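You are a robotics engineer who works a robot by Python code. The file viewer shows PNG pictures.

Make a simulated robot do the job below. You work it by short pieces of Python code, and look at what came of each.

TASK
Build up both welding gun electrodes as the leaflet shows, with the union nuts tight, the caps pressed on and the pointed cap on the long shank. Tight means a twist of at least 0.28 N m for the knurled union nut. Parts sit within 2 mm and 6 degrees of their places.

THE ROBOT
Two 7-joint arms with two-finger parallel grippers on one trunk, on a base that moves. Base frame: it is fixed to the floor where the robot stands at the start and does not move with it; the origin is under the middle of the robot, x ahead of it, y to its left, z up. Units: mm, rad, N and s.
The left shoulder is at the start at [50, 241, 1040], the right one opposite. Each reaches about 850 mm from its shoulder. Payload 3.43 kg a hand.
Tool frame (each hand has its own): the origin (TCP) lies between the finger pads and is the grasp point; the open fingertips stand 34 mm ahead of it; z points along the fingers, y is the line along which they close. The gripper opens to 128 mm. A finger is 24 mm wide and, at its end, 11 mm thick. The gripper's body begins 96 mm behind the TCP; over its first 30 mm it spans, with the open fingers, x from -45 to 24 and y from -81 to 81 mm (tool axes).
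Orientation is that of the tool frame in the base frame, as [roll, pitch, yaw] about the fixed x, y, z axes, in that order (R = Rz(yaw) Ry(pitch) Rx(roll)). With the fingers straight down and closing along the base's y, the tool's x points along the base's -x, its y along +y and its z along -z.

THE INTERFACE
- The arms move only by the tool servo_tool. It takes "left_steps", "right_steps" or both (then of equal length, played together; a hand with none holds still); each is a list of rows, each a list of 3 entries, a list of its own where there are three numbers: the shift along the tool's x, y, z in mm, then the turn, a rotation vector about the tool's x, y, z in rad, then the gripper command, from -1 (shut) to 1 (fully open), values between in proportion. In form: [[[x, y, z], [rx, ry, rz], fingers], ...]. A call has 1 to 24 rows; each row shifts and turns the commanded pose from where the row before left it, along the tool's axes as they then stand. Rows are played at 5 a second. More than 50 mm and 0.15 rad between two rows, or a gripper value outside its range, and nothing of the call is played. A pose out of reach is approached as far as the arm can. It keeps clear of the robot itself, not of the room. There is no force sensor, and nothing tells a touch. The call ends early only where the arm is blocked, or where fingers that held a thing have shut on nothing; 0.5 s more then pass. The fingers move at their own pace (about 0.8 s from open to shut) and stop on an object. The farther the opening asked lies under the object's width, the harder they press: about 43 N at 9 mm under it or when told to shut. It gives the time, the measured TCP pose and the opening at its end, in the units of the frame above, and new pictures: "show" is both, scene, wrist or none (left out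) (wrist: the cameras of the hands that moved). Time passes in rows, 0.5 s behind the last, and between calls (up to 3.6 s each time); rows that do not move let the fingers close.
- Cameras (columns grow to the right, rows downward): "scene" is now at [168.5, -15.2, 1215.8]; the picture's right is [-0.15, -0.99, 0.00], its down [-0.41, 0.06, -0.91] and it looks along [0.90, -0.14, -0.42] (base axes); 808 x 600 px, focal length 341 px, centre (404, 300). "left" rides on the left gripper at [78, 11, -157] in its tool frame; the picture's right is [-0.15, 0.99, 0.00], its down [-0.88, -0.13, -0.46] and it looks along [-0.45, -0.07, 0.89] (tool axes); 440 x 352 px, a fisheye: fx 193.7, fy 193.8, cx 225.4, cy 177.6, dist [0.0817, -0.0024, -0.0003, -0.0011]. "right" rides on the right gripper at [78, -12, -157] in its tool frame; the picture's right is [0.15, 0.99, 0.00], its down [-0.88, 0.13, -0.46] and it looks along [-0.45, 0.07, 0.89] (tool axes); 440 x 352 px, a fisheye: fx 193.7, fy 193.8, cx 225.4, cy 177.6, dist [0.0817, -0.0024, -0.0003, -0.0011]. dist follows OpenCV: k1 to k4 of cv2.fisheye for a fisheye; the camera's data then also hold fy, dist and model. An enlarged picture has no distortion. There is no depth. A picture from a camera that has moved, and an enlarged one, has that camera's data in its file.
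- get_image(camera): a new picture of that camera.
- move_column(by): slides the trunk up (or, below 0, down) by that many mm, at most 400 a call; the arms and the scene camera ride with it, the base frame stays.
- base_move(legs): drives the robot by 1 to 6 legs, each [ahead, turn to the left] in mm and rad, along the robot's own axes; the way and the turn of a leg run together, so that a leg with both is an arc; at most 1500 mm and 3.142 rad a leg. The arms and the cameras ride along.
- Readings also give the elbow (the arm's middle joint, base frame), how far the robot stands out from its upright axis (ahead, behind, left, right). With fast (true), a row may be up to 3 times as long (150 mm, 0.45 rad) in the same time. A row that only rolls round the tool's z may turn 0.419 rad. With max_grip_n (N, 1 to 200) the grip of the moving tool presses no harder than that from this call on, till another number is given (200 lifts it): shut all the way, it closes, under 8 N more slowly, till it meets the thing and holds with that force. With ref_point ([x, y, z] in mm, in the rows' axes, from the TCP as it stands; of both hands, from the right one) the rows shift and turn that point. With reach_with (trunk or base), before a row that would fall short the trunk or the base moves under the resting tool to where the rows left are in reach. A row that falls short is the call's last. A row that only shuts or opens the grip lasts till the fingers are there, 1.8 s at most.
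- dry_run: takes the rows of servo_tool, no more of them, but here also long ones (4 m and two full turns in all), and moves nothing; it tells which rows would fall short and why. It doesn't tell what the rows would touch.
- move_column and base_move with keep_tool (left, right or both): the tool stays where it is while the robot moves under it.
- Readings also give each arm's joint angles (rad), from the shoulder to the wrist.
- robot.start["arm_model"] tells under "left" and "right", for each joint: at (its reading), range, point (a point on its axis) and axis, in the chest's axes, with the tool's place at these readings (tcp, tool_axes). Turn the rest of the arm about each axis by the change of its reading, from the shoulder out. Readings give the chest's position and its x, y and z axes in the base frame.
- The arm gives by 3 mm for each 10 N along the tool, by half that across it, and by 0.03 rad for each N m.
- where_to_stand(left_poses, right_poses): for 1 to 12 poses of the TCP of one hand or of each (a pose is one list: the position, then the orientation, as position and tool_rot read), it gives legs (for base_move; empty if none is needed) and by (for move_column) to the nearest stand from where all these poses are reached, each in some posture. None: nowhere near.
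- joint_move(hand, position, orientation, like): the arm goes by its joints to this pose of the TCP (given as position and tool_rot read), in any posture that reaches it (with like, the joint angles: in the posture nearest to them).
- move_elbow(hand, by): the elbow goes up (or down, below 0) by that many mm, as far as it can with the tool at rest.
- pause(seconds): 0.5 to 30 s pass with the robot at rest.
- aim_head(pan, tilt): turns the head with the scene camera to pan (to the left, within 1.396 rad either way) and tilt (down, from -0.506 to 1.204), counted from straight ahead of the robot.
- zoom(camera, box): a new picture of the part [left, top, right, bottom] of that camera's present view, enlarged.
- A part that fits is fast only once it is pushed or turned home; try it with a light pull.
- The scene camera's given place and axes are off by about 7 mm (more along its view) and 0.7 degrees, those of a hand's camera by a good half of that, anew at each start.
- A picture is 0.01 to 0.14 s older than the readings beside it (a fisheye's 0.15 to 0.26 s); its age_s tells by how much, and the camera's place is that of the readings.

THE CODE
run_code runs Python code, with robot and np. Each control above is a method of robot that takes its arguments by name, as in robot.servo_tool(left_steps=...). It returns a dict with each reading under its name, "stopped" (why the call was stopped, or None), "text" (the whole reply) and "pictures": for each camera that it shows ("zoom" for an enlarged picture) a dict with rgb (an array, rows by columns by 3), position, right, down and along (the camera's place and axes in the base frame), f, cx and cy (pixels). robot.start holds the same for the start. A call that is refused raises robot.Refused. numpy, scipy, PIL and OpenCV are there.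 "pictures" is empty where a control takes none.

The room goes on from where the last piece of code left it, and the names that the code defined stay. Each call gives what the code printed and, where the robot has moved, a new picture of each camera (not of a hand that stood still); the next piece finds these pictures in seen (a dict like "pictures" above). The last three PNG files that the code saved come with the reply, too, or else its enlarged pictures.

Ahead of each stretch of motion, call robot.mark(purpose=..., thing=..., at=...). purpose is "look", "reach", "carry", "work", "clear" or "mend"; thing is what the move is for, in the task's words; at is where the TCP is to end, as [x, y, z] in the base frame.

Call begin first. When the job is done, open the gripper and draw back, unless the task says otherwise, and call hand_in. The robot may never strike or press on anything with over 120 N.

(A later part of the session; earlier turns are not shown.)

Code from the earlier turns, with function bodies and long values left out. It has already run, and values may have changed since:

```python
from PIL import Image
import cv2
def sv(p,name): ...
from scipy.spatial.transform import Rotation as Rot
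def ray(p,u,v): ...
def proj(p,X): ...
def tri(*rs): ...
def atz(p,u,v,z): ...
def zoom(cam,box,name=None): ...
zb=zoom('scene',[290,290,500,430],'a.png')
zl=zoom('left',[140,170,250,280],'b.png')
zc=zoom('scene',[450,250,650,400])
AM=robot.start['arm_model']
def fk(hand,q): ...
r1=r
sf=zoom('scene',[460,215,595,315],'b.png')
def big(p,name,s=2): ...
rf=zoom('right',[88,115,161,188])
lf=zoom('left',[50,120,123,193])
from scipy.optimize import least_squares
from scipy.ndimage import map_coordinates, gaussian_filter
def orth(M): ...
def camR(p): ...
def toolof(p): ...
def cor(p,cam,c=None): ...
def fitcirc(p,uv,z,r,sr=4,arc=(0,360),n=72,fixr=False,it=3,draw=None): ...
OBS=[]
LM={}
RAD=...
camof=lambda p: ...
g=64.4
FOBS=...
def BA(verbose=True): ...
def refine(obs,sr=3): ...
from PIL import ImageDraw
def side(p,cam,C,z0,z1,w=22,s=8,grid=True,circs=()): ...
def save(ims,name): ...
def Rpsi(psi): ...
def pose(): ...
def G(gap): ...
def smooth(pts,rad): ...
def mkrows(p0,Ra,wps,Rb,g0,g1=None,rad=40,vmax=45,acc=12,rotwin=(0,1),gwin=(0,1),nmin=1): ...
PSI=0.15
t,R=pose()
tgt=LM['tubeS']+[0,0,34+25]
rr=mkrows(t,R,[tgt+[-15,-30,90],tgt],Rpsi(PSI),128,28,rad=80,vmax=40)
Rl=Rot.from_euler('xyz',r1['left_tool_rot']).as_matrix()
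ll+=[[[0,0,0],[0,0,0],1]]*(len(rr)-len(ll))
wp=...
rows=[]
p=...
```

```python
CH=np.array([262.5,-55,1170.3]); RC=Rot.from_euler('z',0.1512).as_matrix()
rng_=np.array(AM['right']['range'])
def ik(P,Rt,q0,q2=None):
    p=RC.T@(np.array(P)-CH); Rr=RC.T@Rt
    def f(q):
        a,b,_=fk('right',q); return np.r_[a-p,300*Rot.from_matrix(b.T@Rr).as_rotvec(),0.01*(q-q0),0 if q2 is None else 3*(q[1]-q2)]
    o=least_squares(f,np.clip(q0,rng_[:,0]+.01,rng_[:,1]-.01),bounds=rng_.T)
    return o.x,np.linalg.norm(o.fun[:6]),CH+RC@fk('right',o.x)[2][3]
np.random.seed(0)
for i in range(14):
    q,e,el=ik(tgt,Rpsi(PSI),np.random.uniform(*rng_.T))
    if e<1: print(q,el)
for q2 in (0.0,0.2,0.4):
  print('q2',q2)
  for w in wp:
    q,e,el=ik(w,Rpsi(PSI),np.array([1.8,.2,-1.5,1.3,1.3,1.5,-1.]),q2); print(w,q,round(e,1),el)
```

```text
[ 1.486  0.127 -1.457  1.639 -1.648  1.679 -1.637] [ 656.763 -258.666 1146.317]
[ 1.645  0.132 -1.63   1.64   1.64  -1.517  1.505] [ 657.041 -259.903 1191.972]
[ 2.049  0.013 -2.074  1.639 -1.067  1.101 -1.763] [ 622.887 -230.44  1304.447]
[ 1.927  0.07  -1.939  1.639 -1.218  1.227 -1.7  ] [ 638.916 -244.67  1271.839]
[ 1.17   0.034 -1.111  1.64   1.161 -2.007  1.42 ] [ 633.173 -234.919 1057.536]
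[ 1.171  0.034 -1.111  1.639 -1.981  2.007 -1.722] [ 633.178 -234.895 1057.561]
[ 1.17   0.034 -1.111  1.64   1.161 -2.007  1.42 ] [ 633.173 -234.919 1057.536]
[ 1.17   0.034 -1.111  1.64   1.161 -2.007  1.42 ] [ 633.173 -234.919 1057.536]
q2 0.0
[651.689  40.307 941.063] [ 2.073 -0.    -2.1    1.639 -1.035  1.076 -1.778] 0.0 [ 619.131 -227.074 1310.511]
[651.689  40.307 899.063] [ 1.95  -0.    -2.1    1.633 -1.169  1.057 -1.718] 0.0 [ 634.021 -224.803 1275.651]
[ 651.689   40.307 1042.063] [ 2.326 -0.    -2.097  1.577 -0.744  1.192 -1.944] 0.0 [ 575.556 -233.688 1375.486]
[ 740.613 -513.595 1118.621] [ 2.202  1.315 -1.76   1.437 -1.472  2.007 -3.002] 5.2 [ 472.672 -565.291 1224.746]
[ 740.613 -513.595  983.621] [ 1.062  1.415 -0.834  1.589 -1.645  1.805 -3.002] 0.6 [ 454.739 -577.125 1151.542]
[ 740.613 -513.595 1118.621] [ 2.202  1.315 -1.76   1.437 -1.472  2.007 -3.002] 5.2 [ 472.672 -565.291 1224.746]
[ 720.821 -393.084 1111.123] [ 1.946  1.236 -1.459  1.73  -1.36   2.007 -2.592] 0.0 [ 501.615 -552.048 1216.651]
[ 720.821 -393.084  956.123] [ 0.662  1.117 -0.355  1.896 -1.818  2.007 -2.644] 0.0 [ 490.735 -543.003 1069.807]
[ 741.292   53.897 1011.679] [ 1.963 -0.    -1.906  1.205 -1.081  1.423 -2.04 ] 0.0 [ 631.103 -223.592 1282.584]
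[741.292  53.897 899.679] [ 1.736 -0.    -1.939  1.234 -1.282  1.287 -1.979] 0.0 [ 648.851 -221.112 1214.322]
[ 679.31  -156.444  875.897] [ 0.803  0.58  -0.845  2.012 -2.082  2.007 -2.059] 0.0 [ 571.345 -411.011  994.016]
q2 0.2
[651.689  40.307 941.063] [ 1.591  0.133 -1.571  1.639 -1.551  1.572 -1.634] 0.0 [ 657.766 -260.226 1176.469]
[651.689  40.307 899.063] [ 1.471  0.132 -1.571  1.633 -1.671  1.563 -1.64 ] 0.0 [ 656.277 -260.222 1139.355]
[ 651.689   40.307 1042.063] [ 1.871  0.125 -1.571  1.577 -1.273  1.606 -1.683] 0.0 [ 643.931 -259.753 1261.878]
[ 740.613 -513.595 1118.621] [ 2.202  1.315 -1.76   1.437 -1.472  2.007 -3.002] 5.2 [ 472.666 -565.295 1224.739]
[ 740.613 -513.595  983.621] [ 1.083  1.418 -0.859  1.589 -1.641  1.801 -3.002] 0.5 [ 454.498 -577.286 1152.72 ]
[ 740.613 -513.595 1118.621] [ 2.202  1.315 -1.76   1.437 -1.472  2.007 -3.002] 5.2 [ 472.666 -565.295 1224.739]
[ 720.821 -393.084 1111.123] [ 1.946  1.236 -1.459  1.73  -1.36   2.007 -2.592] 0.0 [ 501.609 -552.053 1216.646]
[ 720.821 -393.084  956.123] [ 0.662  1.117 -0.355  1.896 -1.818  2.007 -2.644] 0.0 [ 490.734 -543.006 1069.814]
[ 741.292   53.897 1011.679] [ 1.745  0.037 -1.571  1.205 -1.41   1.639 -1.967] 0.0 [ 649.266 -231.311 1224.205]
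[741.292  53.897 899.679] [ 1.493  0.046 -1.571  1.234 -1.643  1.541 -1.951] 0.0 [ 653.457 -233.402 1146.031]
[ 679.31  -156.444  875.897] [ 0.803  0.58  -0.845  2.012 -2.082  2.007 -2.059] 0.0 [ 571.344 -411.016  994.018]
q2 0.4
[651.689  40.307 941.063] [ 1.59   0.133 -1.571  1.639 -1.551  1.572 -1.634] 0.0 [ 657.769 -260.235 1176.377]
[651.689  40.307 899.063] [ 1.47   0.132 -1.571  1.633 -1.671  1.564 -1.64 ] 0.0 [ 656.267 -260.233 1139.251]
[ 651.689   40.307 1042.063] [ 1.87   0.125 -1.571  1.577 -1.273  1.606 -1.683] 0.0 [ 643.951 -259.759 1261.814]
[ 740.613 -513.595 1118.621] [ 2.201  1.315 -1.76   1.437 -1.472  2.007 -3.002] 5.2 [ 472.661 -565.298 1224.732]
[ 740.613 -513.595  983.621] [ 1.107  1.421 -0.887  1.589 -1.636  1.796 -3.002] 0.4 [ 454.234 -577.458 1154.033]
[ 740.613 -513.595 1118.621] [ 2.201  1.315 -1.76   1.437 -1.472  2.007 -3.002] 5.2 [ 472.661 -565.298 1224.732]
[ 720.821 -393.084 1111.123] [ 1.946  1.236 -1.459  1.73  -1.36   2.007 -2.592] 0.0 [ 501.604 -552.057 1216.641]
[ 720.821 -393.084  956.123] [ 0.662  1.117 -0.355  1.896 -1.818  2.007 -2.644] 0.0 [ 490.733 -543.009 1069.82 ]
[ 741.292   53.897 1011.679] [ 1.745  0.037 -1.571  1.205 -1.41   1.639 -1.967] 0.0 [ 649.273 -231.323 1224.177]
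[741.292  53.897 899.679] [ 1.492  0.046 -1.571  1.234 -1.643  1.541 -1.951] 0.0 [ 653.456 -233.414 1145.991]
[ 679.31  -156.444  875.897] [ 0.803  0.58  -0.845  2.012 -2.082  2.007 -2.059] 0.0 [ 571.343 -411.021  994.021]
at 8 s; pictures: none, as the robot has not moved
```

```python
def ik3(P,Rt,q0,q3):
    p=RC.T@(np.array(P)-CH); Rr=RC.T@Rt
    def f(q):
        a,b,_=fk('right',q); return np.r_[a-p,300*Rot.from_matrix(b.T@Rr).as_rotvec(),3*(q[2]-q3)]
    o=least_squares(f,np.clip(q0,rng_[:,0]+.01,rng_[:,1]-.01),bounds=rng_.T)
    return o.x,np.linalg.norm(o.fun[:6]),CH+RC@fk('right',o.x)[2][3]
for q3 in (-1.9,-2.2,-2.5):
  print('q3',q3)
  for w in wp:
    q,e,el=ik3(w,Rpsi(PSI),np.array([2.05,0.01,-2.07,1.64,-1.07,1.1,-1.76]),q3); print(w.round(),q,round(e,1),el.round())
```

```text
q3 -1.9
[652.  40. 941.] [ 1.892  0.083 -1.9    1.639 -1.257  1.263 -1.687] 0.0 [ 643. -248. 1262.]
[652.  40. 899.] [ 1.77   0.082 -1.9    1.633 -1.382  1.252 -1.654] 0.0 [ 651. -246. 1225.]
[ 652.   40. 1042.] [ 2.157  0.077 -1.9    1.577 -0.969  1.336 -1.813] 0.0 [ 608. -251. 1337.]
[ 741. -514. 1119.] [ 2.202  1.315 -1.76   1.437 -1.472  2.007 -3.002] 5.2 [ 473. -565. 1225.]
[ 741. -514.  984.] [ 1.974  1.446 -1.867  1.588 -1.52   1.675 -3.002] 0.3 [ 449. -579. 1188.]
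[ 741. -514. 1119.] [ 2.202  1.315 -1.76   1.437 -1.472  2.007 -3.002] 5.2 [ 473. -565. 1225.]
[ 721. -393. 1111.] [ 2.301  1.223 -1.9    1.73  -1.271  1.888 -2.625] 0.0 [ 486. -553. 1248.]
[ 721. -393.  956.] [ 1.921  1.348 -1.9    1.896 -1.494  1.559 -2.605] 0.0 [ 476. -568. 1194.]
[ 741.   54. 1012.] [ 1.959  0.001 -1.9    1.205 -1.087  1.427 -2.038] 0.0 [ 632. -224. 1282.]
[741.  54. 900.] [ 1.711  0.009 -1.9    1.234 -1.322  1.313 -1.972] 0.0 [ 650. -223. 1207.]
[ 679. -156.  876.] [ 1.683  0.73  -1.9    2.012 -1.603  1.306 -1.867] 0.0 [ 617. -440. 1191.]
q3 -2.2
[652.  40. 941.] [ 2.161 -0.058 -2.2    1.639 -0.898  0.986 -1.851] 0.0 [ 603. -212. 1332.]
[652.  40. 899.] [ 2.038 -0.058 -2.2    1.633 -1.039  0.96  -1.776] 0.0 [ 621. -210. 1299.]
[ 652.   40. 1042.] [ 2.412 -0.056 -2.2    1.577 -0.606  1.126 -2.034] 0.0 [ 555. -220. 1392.]
[ 741. -514. 1119.] [ 2.202  1.315 -1.761  1.437 -1.472  2.007 -3.002] 5.2 [ 473. -565. 1225.]
[ 741. -514.  984.] [ 2.158  1.436 -2.075  1.59  -1.495  1.648 -3.002] 0.6 [ 448. -579. 1195.]
[ 741. -514. 1119.] [ 2.202  1.315 -1.761  1.437 -1.472  2.007 -3.002] 5.2 [ 473. -565. 1225.]
[ 721. -393. 1111.] [ 2.533  1.179 -2.2    1.73  -1.2    1.796 -2.659] 0.0 [ 475. -550. 1273.]
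[ 721. -393.  956.] [ 2.178  1.316 -2.2    1.897 -1.446  1.489 -2.612] 0.0 [ 476. -566. 1214.]
[ 741.   54. 1012.] [ 2.142 -0.094 -2.2    1.205 -0.753  1.258 -2.17 ] 0.0 [ 603. -201. 1326.]
[741.  54. 900.] [ 1.899 -0.089 -2.2    1.234 -0.986  1.114 -2.065] 0.0 [ 633. -198. 1258.]
[ 679. -156.  876.] [ 1.93   0.63  -2.2    2.013 -1.466  1.083 -1.876] 0.0 [ 619. -416. 1251.]
q3 -2.5
[652.  40. 941.] [ 2.417 -0.309 -2.5    1.639 -0.311  0.775 -2.241] 0.0 [ 535. -151. 1378.]
[652.  40. 899.] [ 2.292 -0.306 -2.5    1.633 -0.461  0.71  -2.133] 0.0 [ 560. -148. 1351.]
[ 652.   40. 1042.] [ 2.649 -0.288 -2.5    1.577 -0.098  1.007 -2.397] 0.0 [ 485. -164. 1422.]
[ 741. -514. 1119.] [ 2.203  1.315 -1.761  1.437 -1.472  2.007 -3.002] 5.2 [ 473. -565. 1225.]
[ 741. -514.  984.] [ 2.28   1.425 -2.216  1.591 -1.476  1.627 -3.002] 0.9 [ 448. -579. 1201.]
[ 741. -514. 1119.] [ 2.203  1.315 -1.761  1.437 -1.472  2.007 -3.002] 5.2 [ 473. -565. 1225.]
[ 721. -393. 1111.] [ 2.743  1.091 -2.5    1.73  -1.103  1.68  -2.711] 0.0 [ 462. -541. 1306.]
[ 721. -393.  956.] [ 2.416  1.249 -2.5    1.897 -1.376  1.393 -2.627] 0.0 [ 476. -560. 1242.]
[ 741.   54. 1012.] [ 2.299 -0.247 -2.5    1.205 -0.356  1.139 -2.375] 0.0 [ 565. -164. 1356.]
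[741.  54. 900.] [ 2.061 -0.247 -2.5    1.234 -0.565  0.951 -2.258] 0.0 [ 602. -159. 1296.]
[ 679. -156.  876.] [ 2.156  0.436 -2.5    2.013 -1.251  0.807 -1.949] 0.0 [ 611. -367. 1315.]
at 8 s; pictures: none, as the robot has not moved
```

```python
robot.mark(purpose='clear',thing="left hand out of the right arm's way",at=[560,340,1270])
ll=mkrows(np.array(r1['left_position']),Rl,[[560,340,1270]],Rl,128,vmax=45,acc=15)
r=robot.servo_tool(left_steps=ll); print(r['text'])
T1=[645,25,1050]
robot.mark(purpose='reach',thing='short cooling tube',at=T1)
try:
    r=robot.joint_move(hand='right',position=T1,orientation=[np.pi,0,PSI-np.pi],like=[2.3,0.05,-2.05,1.6,-0.8,1.25,-1.9]); print(r['text'])
except robot.Refused as e: print('refused',e)
print(pose())
```

```text
time_s: 10.0
left_position: [560.6, 341.8, 1270.4]
left_tool_rot: [-3.139, 0.002, -2.989]
left_finger_gap: 127.7
left_joint angles: [2.857, 0.888, -2.241, 1.541, -0.853, 2.009, -2.592]
left_elbow: [304.2, 429.9, 1365.8]
right_position: [545.6, -165.4, 1275.3]
right_tool_rot: [3.141, 0.0, -2.99]
right_finger_gap: 128.0
right_joint angles: [-0.188, 2.552, 1.091, 1.798, -0.442, 1.777, -2.103]
right_elbow: [428.8, -430.6, 1432.7]
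left joints allow a turn about the tool's z of: [0.349, -5.585]
trunk travel left (down, up): [-341.0, 60.0]
robot x, y, heading: [263.7, -58.0, 0.154]
stands out: [402.0, 280.0, 544.0, 469.0]
chest position: [261.2, -53.5, 1170.7]
chest axes: [[0.9886, 0.1507, 0.0], [-0.1507, 0.9886, 0.0001], [0.0, -0.0001, 1.0]]
head pan, tilt: [-0.552, 0.85]
refused it found no way there; nothing moved
(array([ 545.443, -166.692, 1275.47 ]), array([[-0.989, -0.151, -0.002],
       [-0.151,  0.989,  0.   ],
       [ 0.002,  0.   , -1.   ]]))
at 10 s; pictures: scene, left
```

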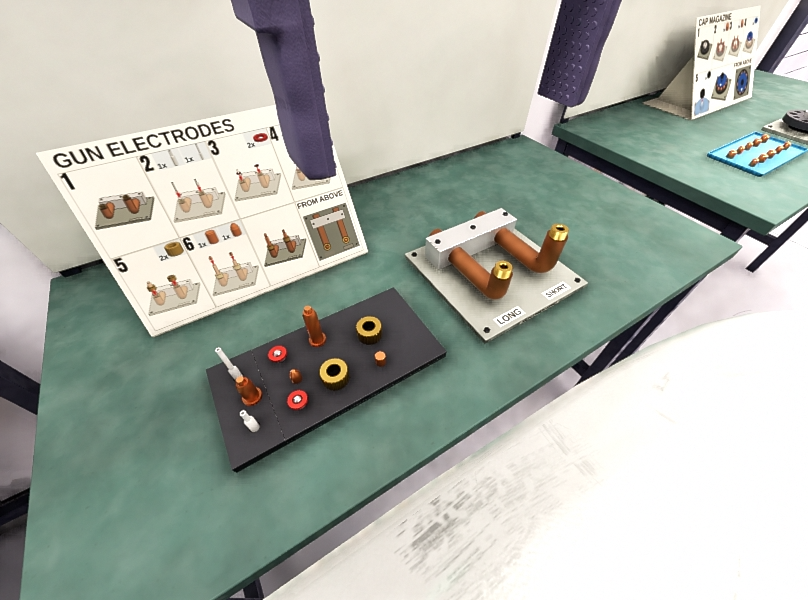

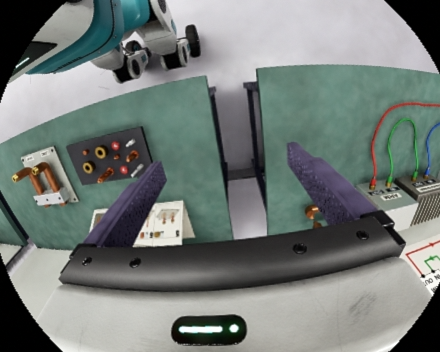

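```python
q0=np.array(r['right_joint angles']); t,R=pose()
def chk(q1,T):
    dev=0;zmin=1e9;tilt=0
    for s in np.linspace(0,1,21):
        a,b,pts=fk('right',q0+(q1-q0)*s); a=CH+RC@a
        d=np.array(T)-t; u=np.clip((a-t)@d/(d@d),0,1); dev=max(dev,np.linalg.norm(a-t-u*d)); zmin=min(zmin,a[2]); tilt=max(tilt,np.arccos(-b[2,2].clip(-1,1)))
    return round(dev),round(zmin),round(tilt,2)
for T in ([645,25,1050],[650,-60,1050],[650,-120,1080],[650,-180,1100],[620,-180,1150],[650,-260,1100]):
  for q3 in (-1.6,-2.0,-2.4):
    q,e,el=ik3(T,Rpsi(PSI),np.array([2.05,0.4,-2.07,1.64,-1.07,1.1,-1.76]),q3); print(T,q,round(e,1),el.round(),chk(q,T))
```

```text
[645, 25, 1050] [ 1.925  0.173 -1.6    1.641 -1.221  1.579 -1.675] 0.0 [ 640. -275. 1277.] (239, 1050, np.float64(0.92))
[645, 25, 1050] [ 2.279  0.09  -2.     1.642 -0.85   1.258 -1.867] 0.0 [ 588. -259. 1366.] (205, 1050, np.float64(1.14))
[645, 25, 1050] [ 2.617 -0.159 -2.4    1.642 -0.282  1.023 -2.267] 0.0 [ 502. -199. 1426.] (171, 1050, np.float64(1.42))
[650, -60, 1050] [ 1.932  0.447 -1.6    1.871 -1.222  1.596 -1.717] 0.0 [ 632. -360. 1272.] (225, 1050, np.float64(0.77))
[650, -60, 1050] [ 2.285  0.37  -2.     1.871 -0.957  1.292 -1.876] 0.0 [ 589. -345. 1358.] (201, 1050, np.float64(0.97))
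[650, -60, 1050] [ 2.62   0.131 -2.4    1.871 -0.519  1.01  -2.211] 0.0 [ 517. -287. 1431.] (168, 1050, np.float64(1.23))
[650, -120, 1080] [ 2.019  0.633 -1.6    1.956 -1.146  1.653 -1.805] 0.0 [ 607. -416. 1283.] (213, 1080, np.float64(0.7))
[650, -120, 1080] [ 2.361  0.567 -2.     1.957 -0.946  1.394 -1.954] 0.0 [ 566. -406. 1357.] (196, 1080, np.float64(0.87))
[650, -120, 1080] [ 2.683  0.355 -2.4    1.957 -0.623  1.133 -2.226] 0.0 [ 505. -358. 1429.] (172, 1080, np.float64(1.09))
[650, -180, 1100] [ 2.081  0.818 -1.6    2.013 -1.105  1.727 -1.913] 0.0 [ 576. -466. 1280.] (199, 1100, np.float64(0.63))
[650, -180, 1100] [ 2.415  0.762 -2.     2.013 -0.962  1.514 -2.04 ] 0.0 [ 540. -460. 1342.] (190, 1100, np.float64(0.77))
[650, -180, 1100] [ 2.728  0.582 -2.4    2.013 -0.736  1.279 -2.249] 0.0 [ 492. -425. 1408.] (173, 1100, np.float64(0.95))
[620, -180, 1150] [ 2.244  0.801 -1.6    2.002 -0.947  1.777 -1.88 ] 0.0 [ 558. -465. 1313.] (191, 1150, np.float64(0.69))
[620, -180, 1150] [ 2.578  0.745 -2.     2.002 -0.81   1.582 -2.041] 0.0 [ 512. -460. 1369.] (183, 1150, np.float64(0.82))
[620, -180, 1150] [ 2.89   0.563 -2.4    2.002 -0.594  1.377 -2.283] 0.0 [ 452. -426. 1428.] (169, 1149, np.float64(0.98))
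[650, -260, 1100] [ 2.097  1.069 -1.6    2.073 -1.132  1.821 -2.084] 0.0 [ 531. -523. 1254.] (172, 1100, np.float64(0.5))
[650, -260, 1100] [ 2.434  1.029 -2.     2.073 -1.047  1.664 -2.167] 0.0 [ 506. -521. 1298.] (170, 1100, np.float64(0.62))
[650, -260, 1100] [ 2.749  0.897 -2.4    2.073 -0.918  1.474 -2.294] 0.0 [ 474. -503. 1353.] (162, 1100, np.float64(0.77))
at 10 s; pictures: none, as the robot has not moved
```

```python
for T,q3 in (([660,-180,1090],-2.15),([660,-260,1100],-2.1)):
    q,e,el=ik3(T,Rpsi(PSI),np.array([2.05,0.4,-2.07,1.64,-1.07,1.1,-1.76]),q3); print(chk(q,T))
    robot.mark(purpose='reach',thing='short cooling tube',at=T)
    try:
        r=robot.joint_move(hand='right',position=T,orientation=[np.pi,0,PSI-np.pi],like=q.tolist()); print(r['text']); break
    except robot.Refused as e: print('refused',e)
print(pose())
```

```text
(188, 1090, np.float64(0.83))
refused it found no way there; nothing moved
(171, 1100, np.float64(0.66))
time_s: 15.5
left_position: [560.2, 341.8, 1270.5]
left_tool_rot: [-3.141, 0.001, -2.989]
left_finger_gap: 127.7
left_joint angles: [2.857, 0.887, -2.239, 1.538, -0.853, 2.014, -2.592]
left_elbow: [310.2, 431.0, 1365.7]
right_position: [660.7, -260.0, 1099.8]
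right_tool_rot: [3.14, -0.005, -2.994]
right_finger_gap: 128.0
right_joint angles: [2.423, 1.012, -2.011, 2.026, -1.052, 1.663, -2.197]
right_elbow: [508.7, -515.6, 1298.0]
trunk travel left (down, up): [-341.0, 60.0]
robot x, y, heading: [263.7, -58.0, 0.154]
stands out: [412.0, 280.0, 543.0, 564.0]
chest position: [261.1, -53.3, 1168.6]
chest axes: [[0.9886, 0.1507, 0.0001], [-0.1507, 0.9886, 0.0001], [-0.0001, -0.0001, 1.0]]
head pan, tilt: [-0.552, 0.85]
(array([ 660.418, -260.424, 1100.442]), array([[-0.989, -0.148, -0.004],
       [-0.148,  0.989,  0.001],
       [ 0.004,  0.001, -1.   ]]))
at 16 s; pictures: scene, right
```

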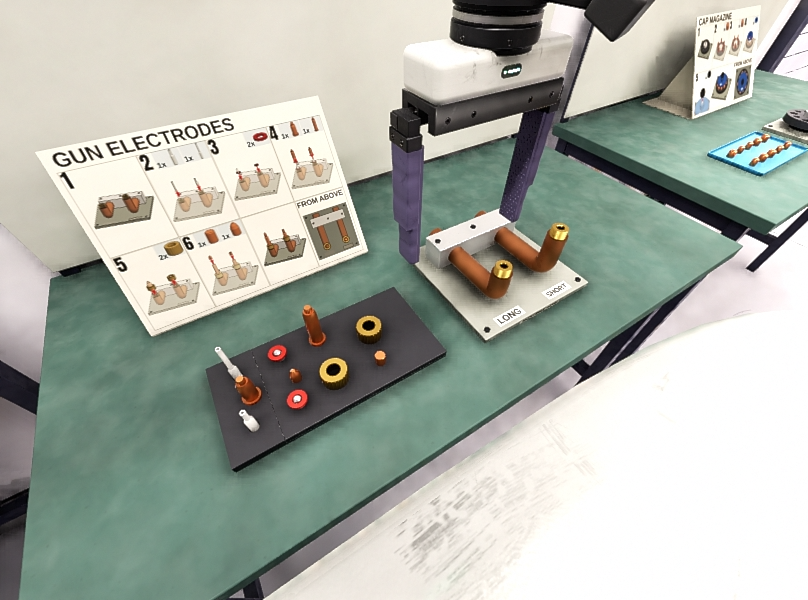

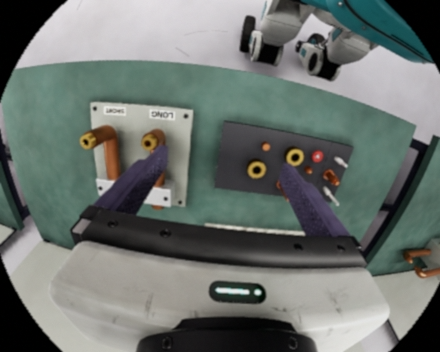

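```python
def look(cam,X,k=1.0):
    p=robot.get_image(camera=cam)['pictures'][cam]; u,v=proj(cor(p,cam),X)
    W,H=p['rgb'].shape[1],p['rgb'].shape[0]
    w,h=(135*k,100*k) if cam=='scene' else (72*k,72*k)
    l=np.clip(u-w/2,0,W-w); tp_=np.clip(v-h/2,0,H-h)
    return zoom(cam,[l,tp_,l+w,tp_+h])
def crop(p,uv,h=50,s=3,pts=None):
    M=np.array([[s,0,(h-uv[0]+.5)*s-.5],[0,s,(h-uv[1]+.5)*s-.5]],float)
    im=cv2.warpAffine(p['rgb'],M,(int(2*h*s),int(2*h*s)),flags=cv2.INTER_CUBIC)
    if pts is not None:
        for q in np.atleast_2d(pts):
            c=((q-uv+h)*s-.5); cv2.circle(im,(int(c[0]*16),int(c[1]*16)),20,(0,255,0),-1,cv2.LINE_AA,4)
    return im
def circ(C,r,n=24):
    th=np.linspace(0,2*np.pi,n,endpoint=False); return np.array(C)+r*np.stack([np.cos(th),np.sin(th),0*th],1)
def observe(cam,names,add=True):
    ims=[]
    for k in names:
        p=look(cam,LM[k]); q=cor(p,cam); uv=proj(q,LM[k]); d=[]
        u,r_,e=fitcirc(q,uv,LM[k][2],RAD[k],sr=3 if RAD[k]<4 or k.startswith('post') else 5,draw=d)
        ok=abs(r_-RAD[k])<0.3 and e<0.12
        print(k,cam,(u-uv).round(1),round(r_,2),round(e,3),ok)
        if ok and add: OBS.append([k,cam,p,u,0.4])
        pts=proj(q,circ(*d[0])); h=max(20,np.abs(pts-u).max()*1.3); ims.append(crop(p,u,h,130/h,pts))
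    return ims
def grid(ims,name,n=6):
    h=max(i.shape[0] for i in ims);w=max(i.shape[1] for i in ims)
    ims=[np.pad(i,((0,h-i.shape[0]+2),(0,w-i.shape[1]+2),(0,0))) for i in ims]
    n=min(n,len(ims)); ims+=[ims[0]*0]*(-len(ims)%n)
    Image.fromarray(np.vstack([np.hstack(ims[i:i+n]) for i in range(0,len(ims),n)])).save(name)
n0=len(OBS)
ims=observe('right',['postL','postS','capF','nut2','nut1','seal1','tubeS','shankS','tubeL','capP'])+observe('left',['postL','postS','nut2','nut1','seal1','seal2','shankS','shankL'])
grid(ims,'a.png')
tp2=pose(); f1=look('scene',tp2[0]+tp2[1]@[0,64,34]); f2=look('scene',tp2[0]+tp2[1]@[0,-64,34])
ims=[]
for p,s in ((f1,1),(f2,-1)):
    pts=proj(cor(p,'scene'),[tp2[0]+tp2[1]@[x,s*64.4,34] for x in (12,-12)]);print(pts); ims.append(crop(p,np.array([404,300]),100,4,pts))
save(ims,'b.png')
```

```text
postL right [-5.6  0.6] 13.59 0.182 False
postS right [-3.1 -1.2] 13.34 0.049 True
capF right [-3.2 -2.2] 7.59 0.059 True
nut2 right [-1.2 -1.9] 20.01 0.04 True
nut1 right [-1.7 -2.5] 19.96 0.048 True
seal1 right [-1.8 -2.5] 13.63 0.004 True
tubeS right [-0.3 -1.6] 2.87 0.155 False
shankS right [-0.9 -2.3] 4.73 0.006 True
tubeL right [-0.3 -0.9] 2.83 0.133 False
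capP right [-1.2 -2.3] 2.6 0.036 True
postL left [-0.8 -2.1] 9.45 0.627 False
postS left [1.1 0.4] 13.09 1.09 False
nut2 left [-0.2  0.3] 20.02 0.081 True
nut1 left [-0.8  0.2] 19.94 0.067 True
seal1 left [-1.   0.6] 13.6 0.01 True
seal2 left [-1.3  0.4] 13.61 0.002 True
shankS left [-1.8  0.4] 4.66 0.002 True
shankL left [-1.2  0. ] 4.66 0.052 True
[[439.897 339.146]
 [366.341 262.14 ]]
[[449.73  331.147]
 [365.73  270.248]]
at 16 s; pictures: a.png, b.png
```

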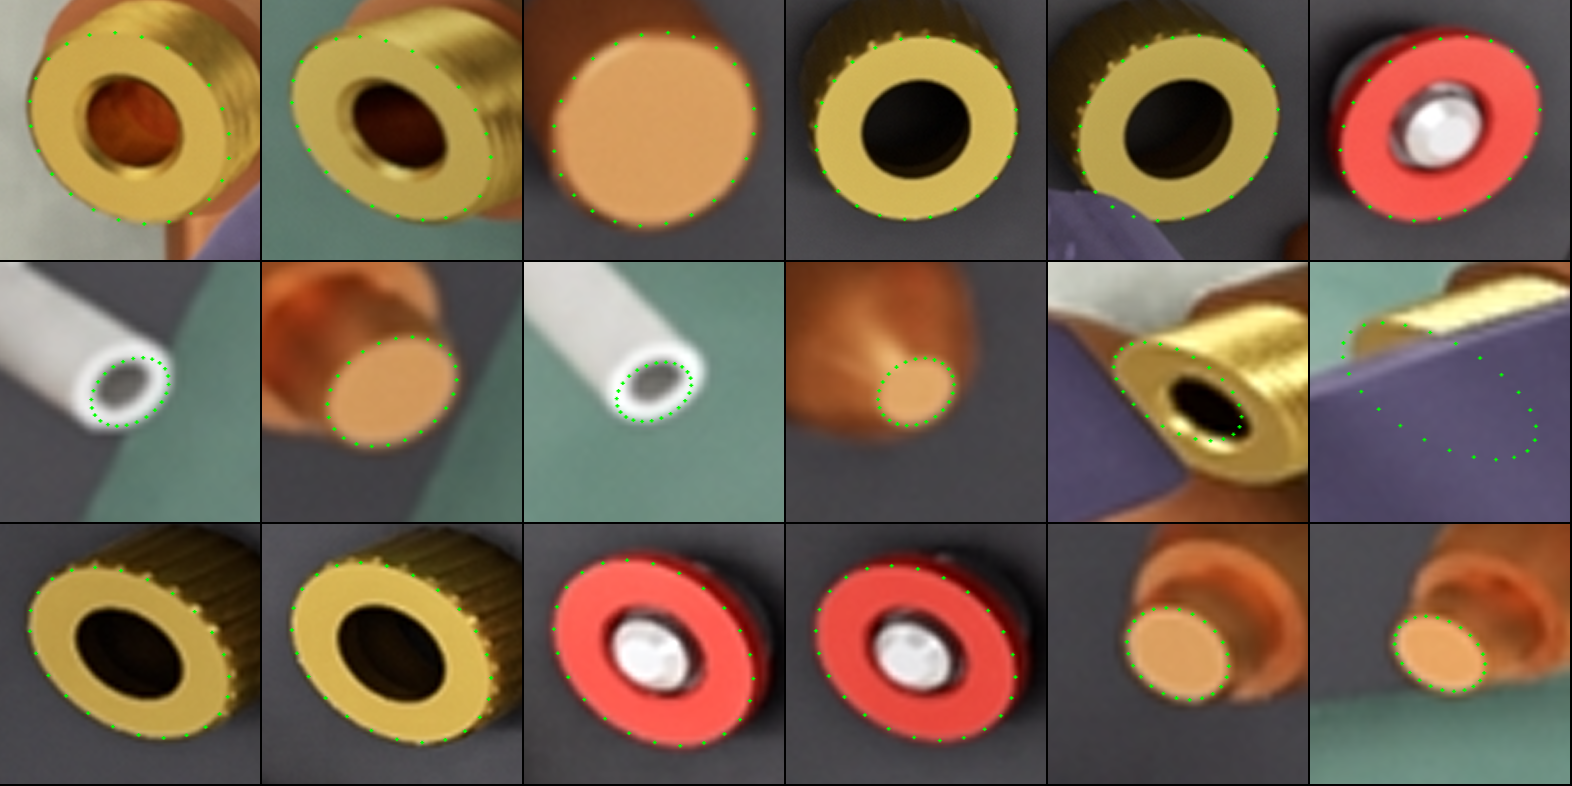

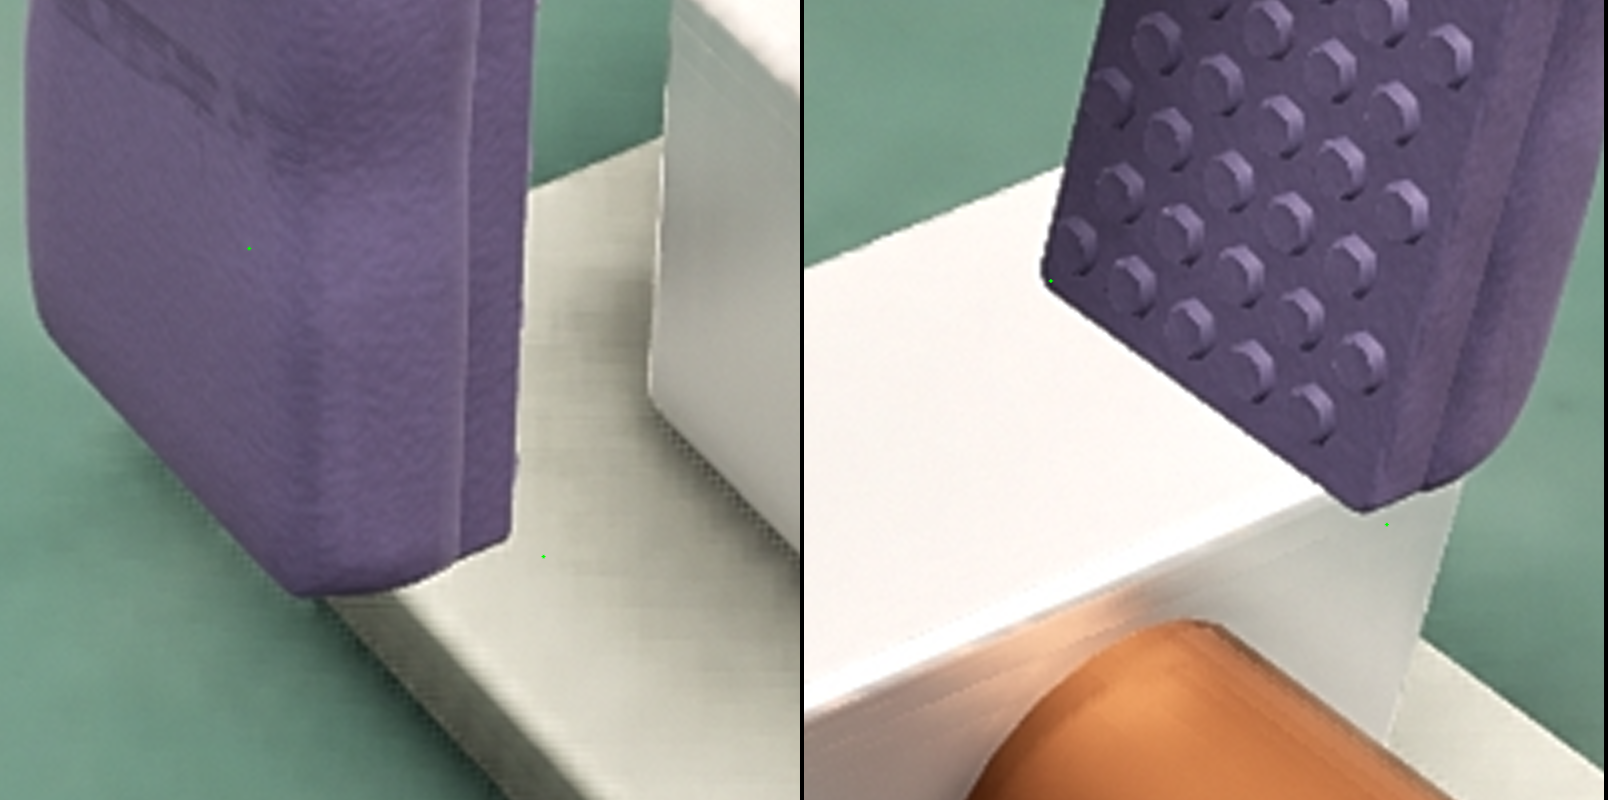

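```python
def fitmodel(p,C,model,sr=4,it=3,lines=(),ax=None):
    # model: (dz,r,a0,a1) arcs, angle 0 = far side; lines: (r,z0,z1,side) silhouette lines
    img=gaussian_filter(p['rgb'].astype(float),(0.7,0.7,0)); C=np.array(C,float)
    v=C[:2]-p['position'][:2]; a0=np.arctan2(v[1],v[0]); O=[];T=[]
    for dz,r_,a,b in model:
        th=a0+np.radians(np.arange(a,b+.1,5.)); O.append(np.stack([r_*np.cos(th),r_*np.sin(th),dz+0*th],1)); T.append(np.stack([-np.sin(th),np.cos(th),0*th],1))
    for r_,z0,z1,sd in lines:
        th=a0+sd*(np.pi/2+np.arcsin(min(1,r_/np.linalg.norm(v)))); zz=np.linspace(z0,z1,14)
        O.append(np.stack([r_*np.cos(th)+0*zz,r_*np.sin(th)+0*zz,zz],1)); T.append(np.tile([0,0,1.],(len(zz),1)))
    O=np.vstack(O);T=np.vstack(T)
    def smp(Q): return np.stack([map_coordinates(img[...,c],[Q[...,1]-.5,Q[...,0]-.5],order=3,mode='nearest') for c in range(3)],-1)
    for k in range(it):
        P=proj(p,C+O); D=proj(p,C+O+.01*T)-P; N=np.stack([D[:,1],-D[:,0]],1);N/=np.linalg.norm(N,axis=1)[:,None]
        w=sr if k==0 else min(sr,2.5); s=np.arange(-w,w+.01,0.1); Q=P[:,None]+s[None,:,None]*N[:,None]
        g=np.linalg.norm(smp(Q+.5*N[:,None])-smp(Q-.5*N[:,None]),axis=-1); j=g.argmax(1); E=P+s[j][:,None]*N
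        wt=((j>0)&(j<len(s)-1))*np.minimum(1,g.max(1)/10)
        o=least_squares(lambda x:wt*((proj(p,C+[x[0],x[1],0]+O)-E)*N).sum(1),[0,0],loss='cauchy',f_scale=0.7 if k else 2)
        C=C+[o.x[0],o.x[1],0]
    return C,float(np.median(abs(o.fun[wt>0]))),C+O
POST=[(-1.2,6.3,-100,100),(0,13.25,-40,40)]
def postmodel(p,C):
    d=p['position']-C; el=np.degrees(np.arctan2(d[2],np.linalg.norm(d[:2])))
    return [(-1.2,6.3,-180,175)] if el>47 else [(-1.2,6.3,-110,110),(0,13.25,-25,25),(0,7.5,165,195)]
def obspost(p,cam,k,sr=6):
    q=cor(p,cam); C,e,X=fitmodel(q,LM[k],postmodel(q,LM[k]),sr=sr); u=proj(q,C); print(k,cam,C-LM[k],e)
    OBS.append([k,cam,p,u,0.4]); h=q['f']*18/np.linalg.norm(C-q['position']); return crop(p,u,h,130/h,proj(q,X[::2]))
OBS=[o for o in OBS if not o[0].startswith('post')]
ims=[obspost(p,c,k,4) for p,c in ((sf,'scene'),(rf,'right'),(lf,'left')) for k in ('postL','postS')]+[obspost(look('right',LM[k]),'right',k,7) for k in ('postL','postS')]
grid(ims,'a.png',4)
FOBS+=[([12,g,34],tp2,'scene',f1,(431.5,335.25),.4),([12,-g,34],tp2,'scene',f2,(443.5,328.5),.4),([-12,-g,34],tp2,'scene',f2,(363.25,270.5),.4)]
FOBS=[([np.sign(X[0])*11.3,X[1],X[2]],)+tuple(o) for X,*o in FOBS]
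BA()
```

```text
postL scene [-0.132  0.076  0.   ] 0.2080521230288438
postS scene [-0.149  0.119  0.   ] 0.20352879882221864
postL right [ 0.482 -0.445  0.   ] 0.10308503771177402
postS right [-0.216  0.165  0.   ] 0.19590965418978343
postL left [0.972 0.121 0.   ] 0.10290519363739672
postS left [-0.042  0.119  0.   ] 0.19583030781304375
postL right [ 0.152 -1.888  0.   ] 0.6710220284426784
postS right [-0.32  -1.166  0.   ] 0.18966338124168586
scene [6.472 0.04  0.243] [-2.394  1.684  4.104] +- [0.399 0.546 0.401] [1.236 0.898 0.745]
left [-2.442 -2.805  7.327] [0.75  7.16  1.606] +- [0.753 1.291 0.604] [1.986 1.137 0.474]
right [-0.343  0.05  -7.309] [ 4.929  2.682 -3.118] +- [0.327 0.29  0.438] [0.512 0.637 0.592]
tubeL [741.31   51.937 911.312] +- [0.7 0.4 0.9] [('s', 0.0), ('r', 0.2), ('l', 0.2), ('s', 1.4)]
tubeS [651.677  38.591 882.127] +- [0.4 0.4 0.5] [('s', 0.1), ('r', 0.2), ('l', 0.3), ('s', 0.8), ('l', 1.0)]
shankS [698.097  35.257 889.327] +- [0.3 0.3 0.4] [('s', 0.2), ('r', 0.3), ('l', 0.5), ('s', 0.6), ('l', 0.7), ('r', 0.7), ('l', 0.8)]
shankL [760.227 -76.858 918.777] +- [0.4 0.3 0.5] [('s', 0.3), ('r', 0.3), ('l', 0.4), ('s', 0.5), ('l', 0.4)]
seal1 [661.365 -25.623 849.504] +- [0.3 0.3 0.5] [('s', 0.4), ('r', 0.1), ('l', 0.3), ('s', 0.7), ('l', 0.7), ('r', 0.8), ('l', 0.6)]
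seal2 [750.643 -12.249 849.168] +- [0.3 0.3 0.5] [('s', 0.1), ('r', 0.1), ('l', 0.5), ('s', 0.5), ('l', 0.4), ('l', 0.5)]
capP [702.211 -30.183 859.198] +- [0.3 0.3 0.5] [('s', 0.1), ('r', 0.1), ('l', 0.1), ('s', 0.7), ('l', 0.7), ('r', 0.2)]
capF [ 679.406 -158.034  854.695] +- [0.3 0.3 0.5] [('s', 0.1), ('l', 0.4), ('s', 1.2), ('l', 0.8), ('r', 0.2)]
nut1 [679.823 -85.286 860.243] +- [0.3 0.3 0.4] [('s', 0.2), ('r', 0.1), ('l', 0.1), ('s', 0.2), ('l', 0.8), ('r', 0.3), ('l', 0.3)]
nut2 [ 736.708 -159.939  859.607] +- [0.3 0.3 0.5] [('s', 0.5), ('l', 0.3), ('s', 0.2), ('l', 0.7), ('r', 0.6), ('l', 0.3)]
postL [ 722.244 -396.736  917.552] +- [0.4 0.4 0.7] [('s', 0.1), ('r', 0.1), ('l', 0.4), ('r', 0.1)]
postS [ 741.511 -517.848  945.483] +- [0.6 0.8 0.9] [('s', 0.4), ('r', 0.6), ('l', 0.5), ('r', 0.8)]
fing [ 0.3  0.1 -0.1 -1.7 -1.3 -0.8 -0.9 -2.1 -0.6  0.3 -0.2 -0.7  0.  -0.4  0.1  0.4 -0.7 -0.6 -0.2 -0.4]
at 16 s; pictures: a.png
```

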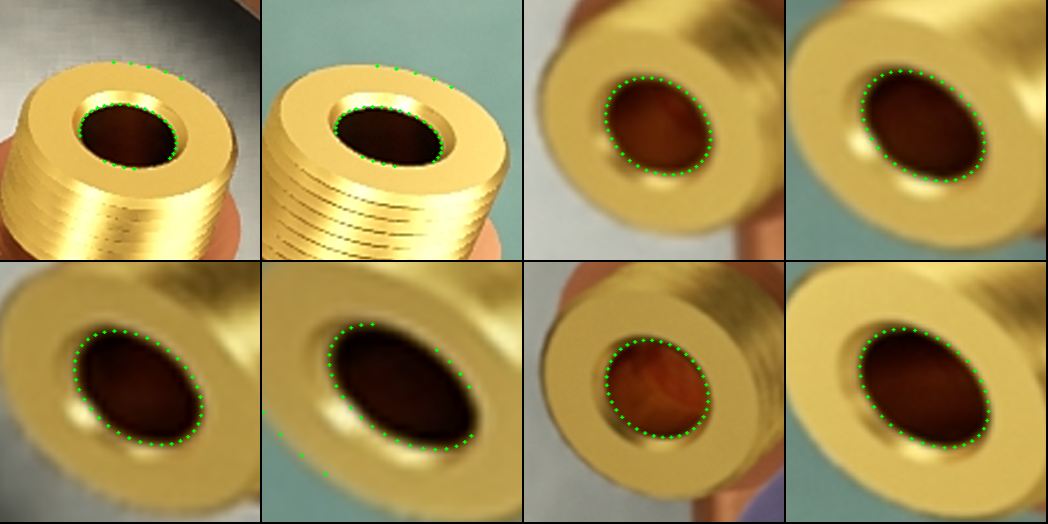

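```python
ST=dict(p=np.array(T,float),R=Rpsi(PSI),g=128); LOG=[]
def tilt(R): return np.array([R[0,2],R[1,2]])*1000
def report(r):
    t,R=pose(); LOG.append((ST['p'].copy(),ST['R'].copy(),t,R,r['right_position'],r['right_tool_rot']))
    print('t',r['time_s'],'stopped:',r['stopped'],'| cmd',ST['p'].round(2),'act',t.round(2),'err',(t-ST['p']).round(2),'rot err mrad',(Rot.from_matrix(R@ST['R'].T).as_rotvec()*1000).round(1),'| read',r['right_position'],'gap',r['right_finger_gap'],'q',r['right_joint angles'],'chest z',r['chest position'][2])
    return t,R
def play(rows,dry=True,**kw):
    if dry:
        for i in [0]:
            d=robot.dry_run(right_steps=rows[:24])['text']
            if 'short' in d and 'would fall short' in d: raise RuntimeError(d)
    for i in range(0,len(rows),24):
        ch=rows[i:i+24]; r=robot.servo_tool(right_steps=ch,**kw)
        for s_,w_,g_ in ch:
            ST['p']=ST['p']+ST['R']@s_; ST['R']=ST['R']@Rot.from_rotvec(w_).as_matrix(); ST['g']=(g_+1)*64
        if r['stopped']: print(r['text']); break
    ST['r']=r; report(r)
    if r['stopped']: raise RuntimeError(r['stopped'])
    return r
def go(wps,psi=None,gap=None,Rb=None,pre=(),post=(),kw={},**k):
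    Rb=Rb if Rb is not None else (ST['R'] if psi is None else Rpsi(psi))
    g0=ST['g'] if not len(pre) else (pre[-1][2]+1)*64
    return play(list(pre)+mkrows(ST['p'],ST['R'],wps,Rb,g0,gap,**k)+list(post),**kw)
def hold(gap,n=1): return [[[0,0,0],[0,0,0],G(gap)]]*n
tgt=LM['tubeS']+[0,0,34+18]
robot.mark(purpose='reach',thing='short cooling tube',at=(LM['tubeS']+[0,0,17]).tolist())
r=go([tgt+[0,-15,90],tgt],psi=PSI,gap=28,rad=100)
ims=observe('right',['capF','nut2','nut1','seal1','seal2','tubeS','shankS','capP'])
tp3=pose(); f1=look('scene',tp3[0]+tp3[1]@[0,0,40]); f2=look('right',tp3[0]+tp3[1]@[0,0,40]); gg=r['right_finger_gap']/2+.4
X=[tp3[0]+tp3[1]@[x,s*gg,34] for s in (1,-1) for x in (11.3,-11.3)]
grid(ims,'a.png',4)
save([crop(f1,np.array([404,300]),160,2.5,proj(cor(f1,'scene'),X)),crop(f2,np.array([220,220]),160,2.5,proj(cor(f2,'right'),X))],'b.png')
```

```text
t 18.6 stopped: None | cmd [651.68  38.59 934.13] act [651.97  39.33 935.3 ] err [0.29 0.74 1.17] rot err mrad [0.7 5.6 4.6] | read [652.4, 38.2, 935.0] gap 27.0 q [1.979, 0.049, -2.019, 1.641, -1.15, 1.152, -1.74] chest z 1171.2
capF right [ 6.  -2.7] 7.72 0.115 False
nut2 right [ 3.9 -3.3] 19.93 0.029 True
nut1 right [ 7.4 -3.3] 19.87 0.017 True
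seal1 right [ 8.6 -3.6] 13.54 0.016 True
seal2 right [ 5.7 -4.1] 13.44 0.073 True
tubeS right [3.6 0.7] 3.51 0.244 False
shankS right [ 7.9 -4.3] 4.62 0.093 True
capP right [ 5.7 -3.9] 2.58 0.107 True
at 19 s; pictures: scene, right, a.png, b.png
```

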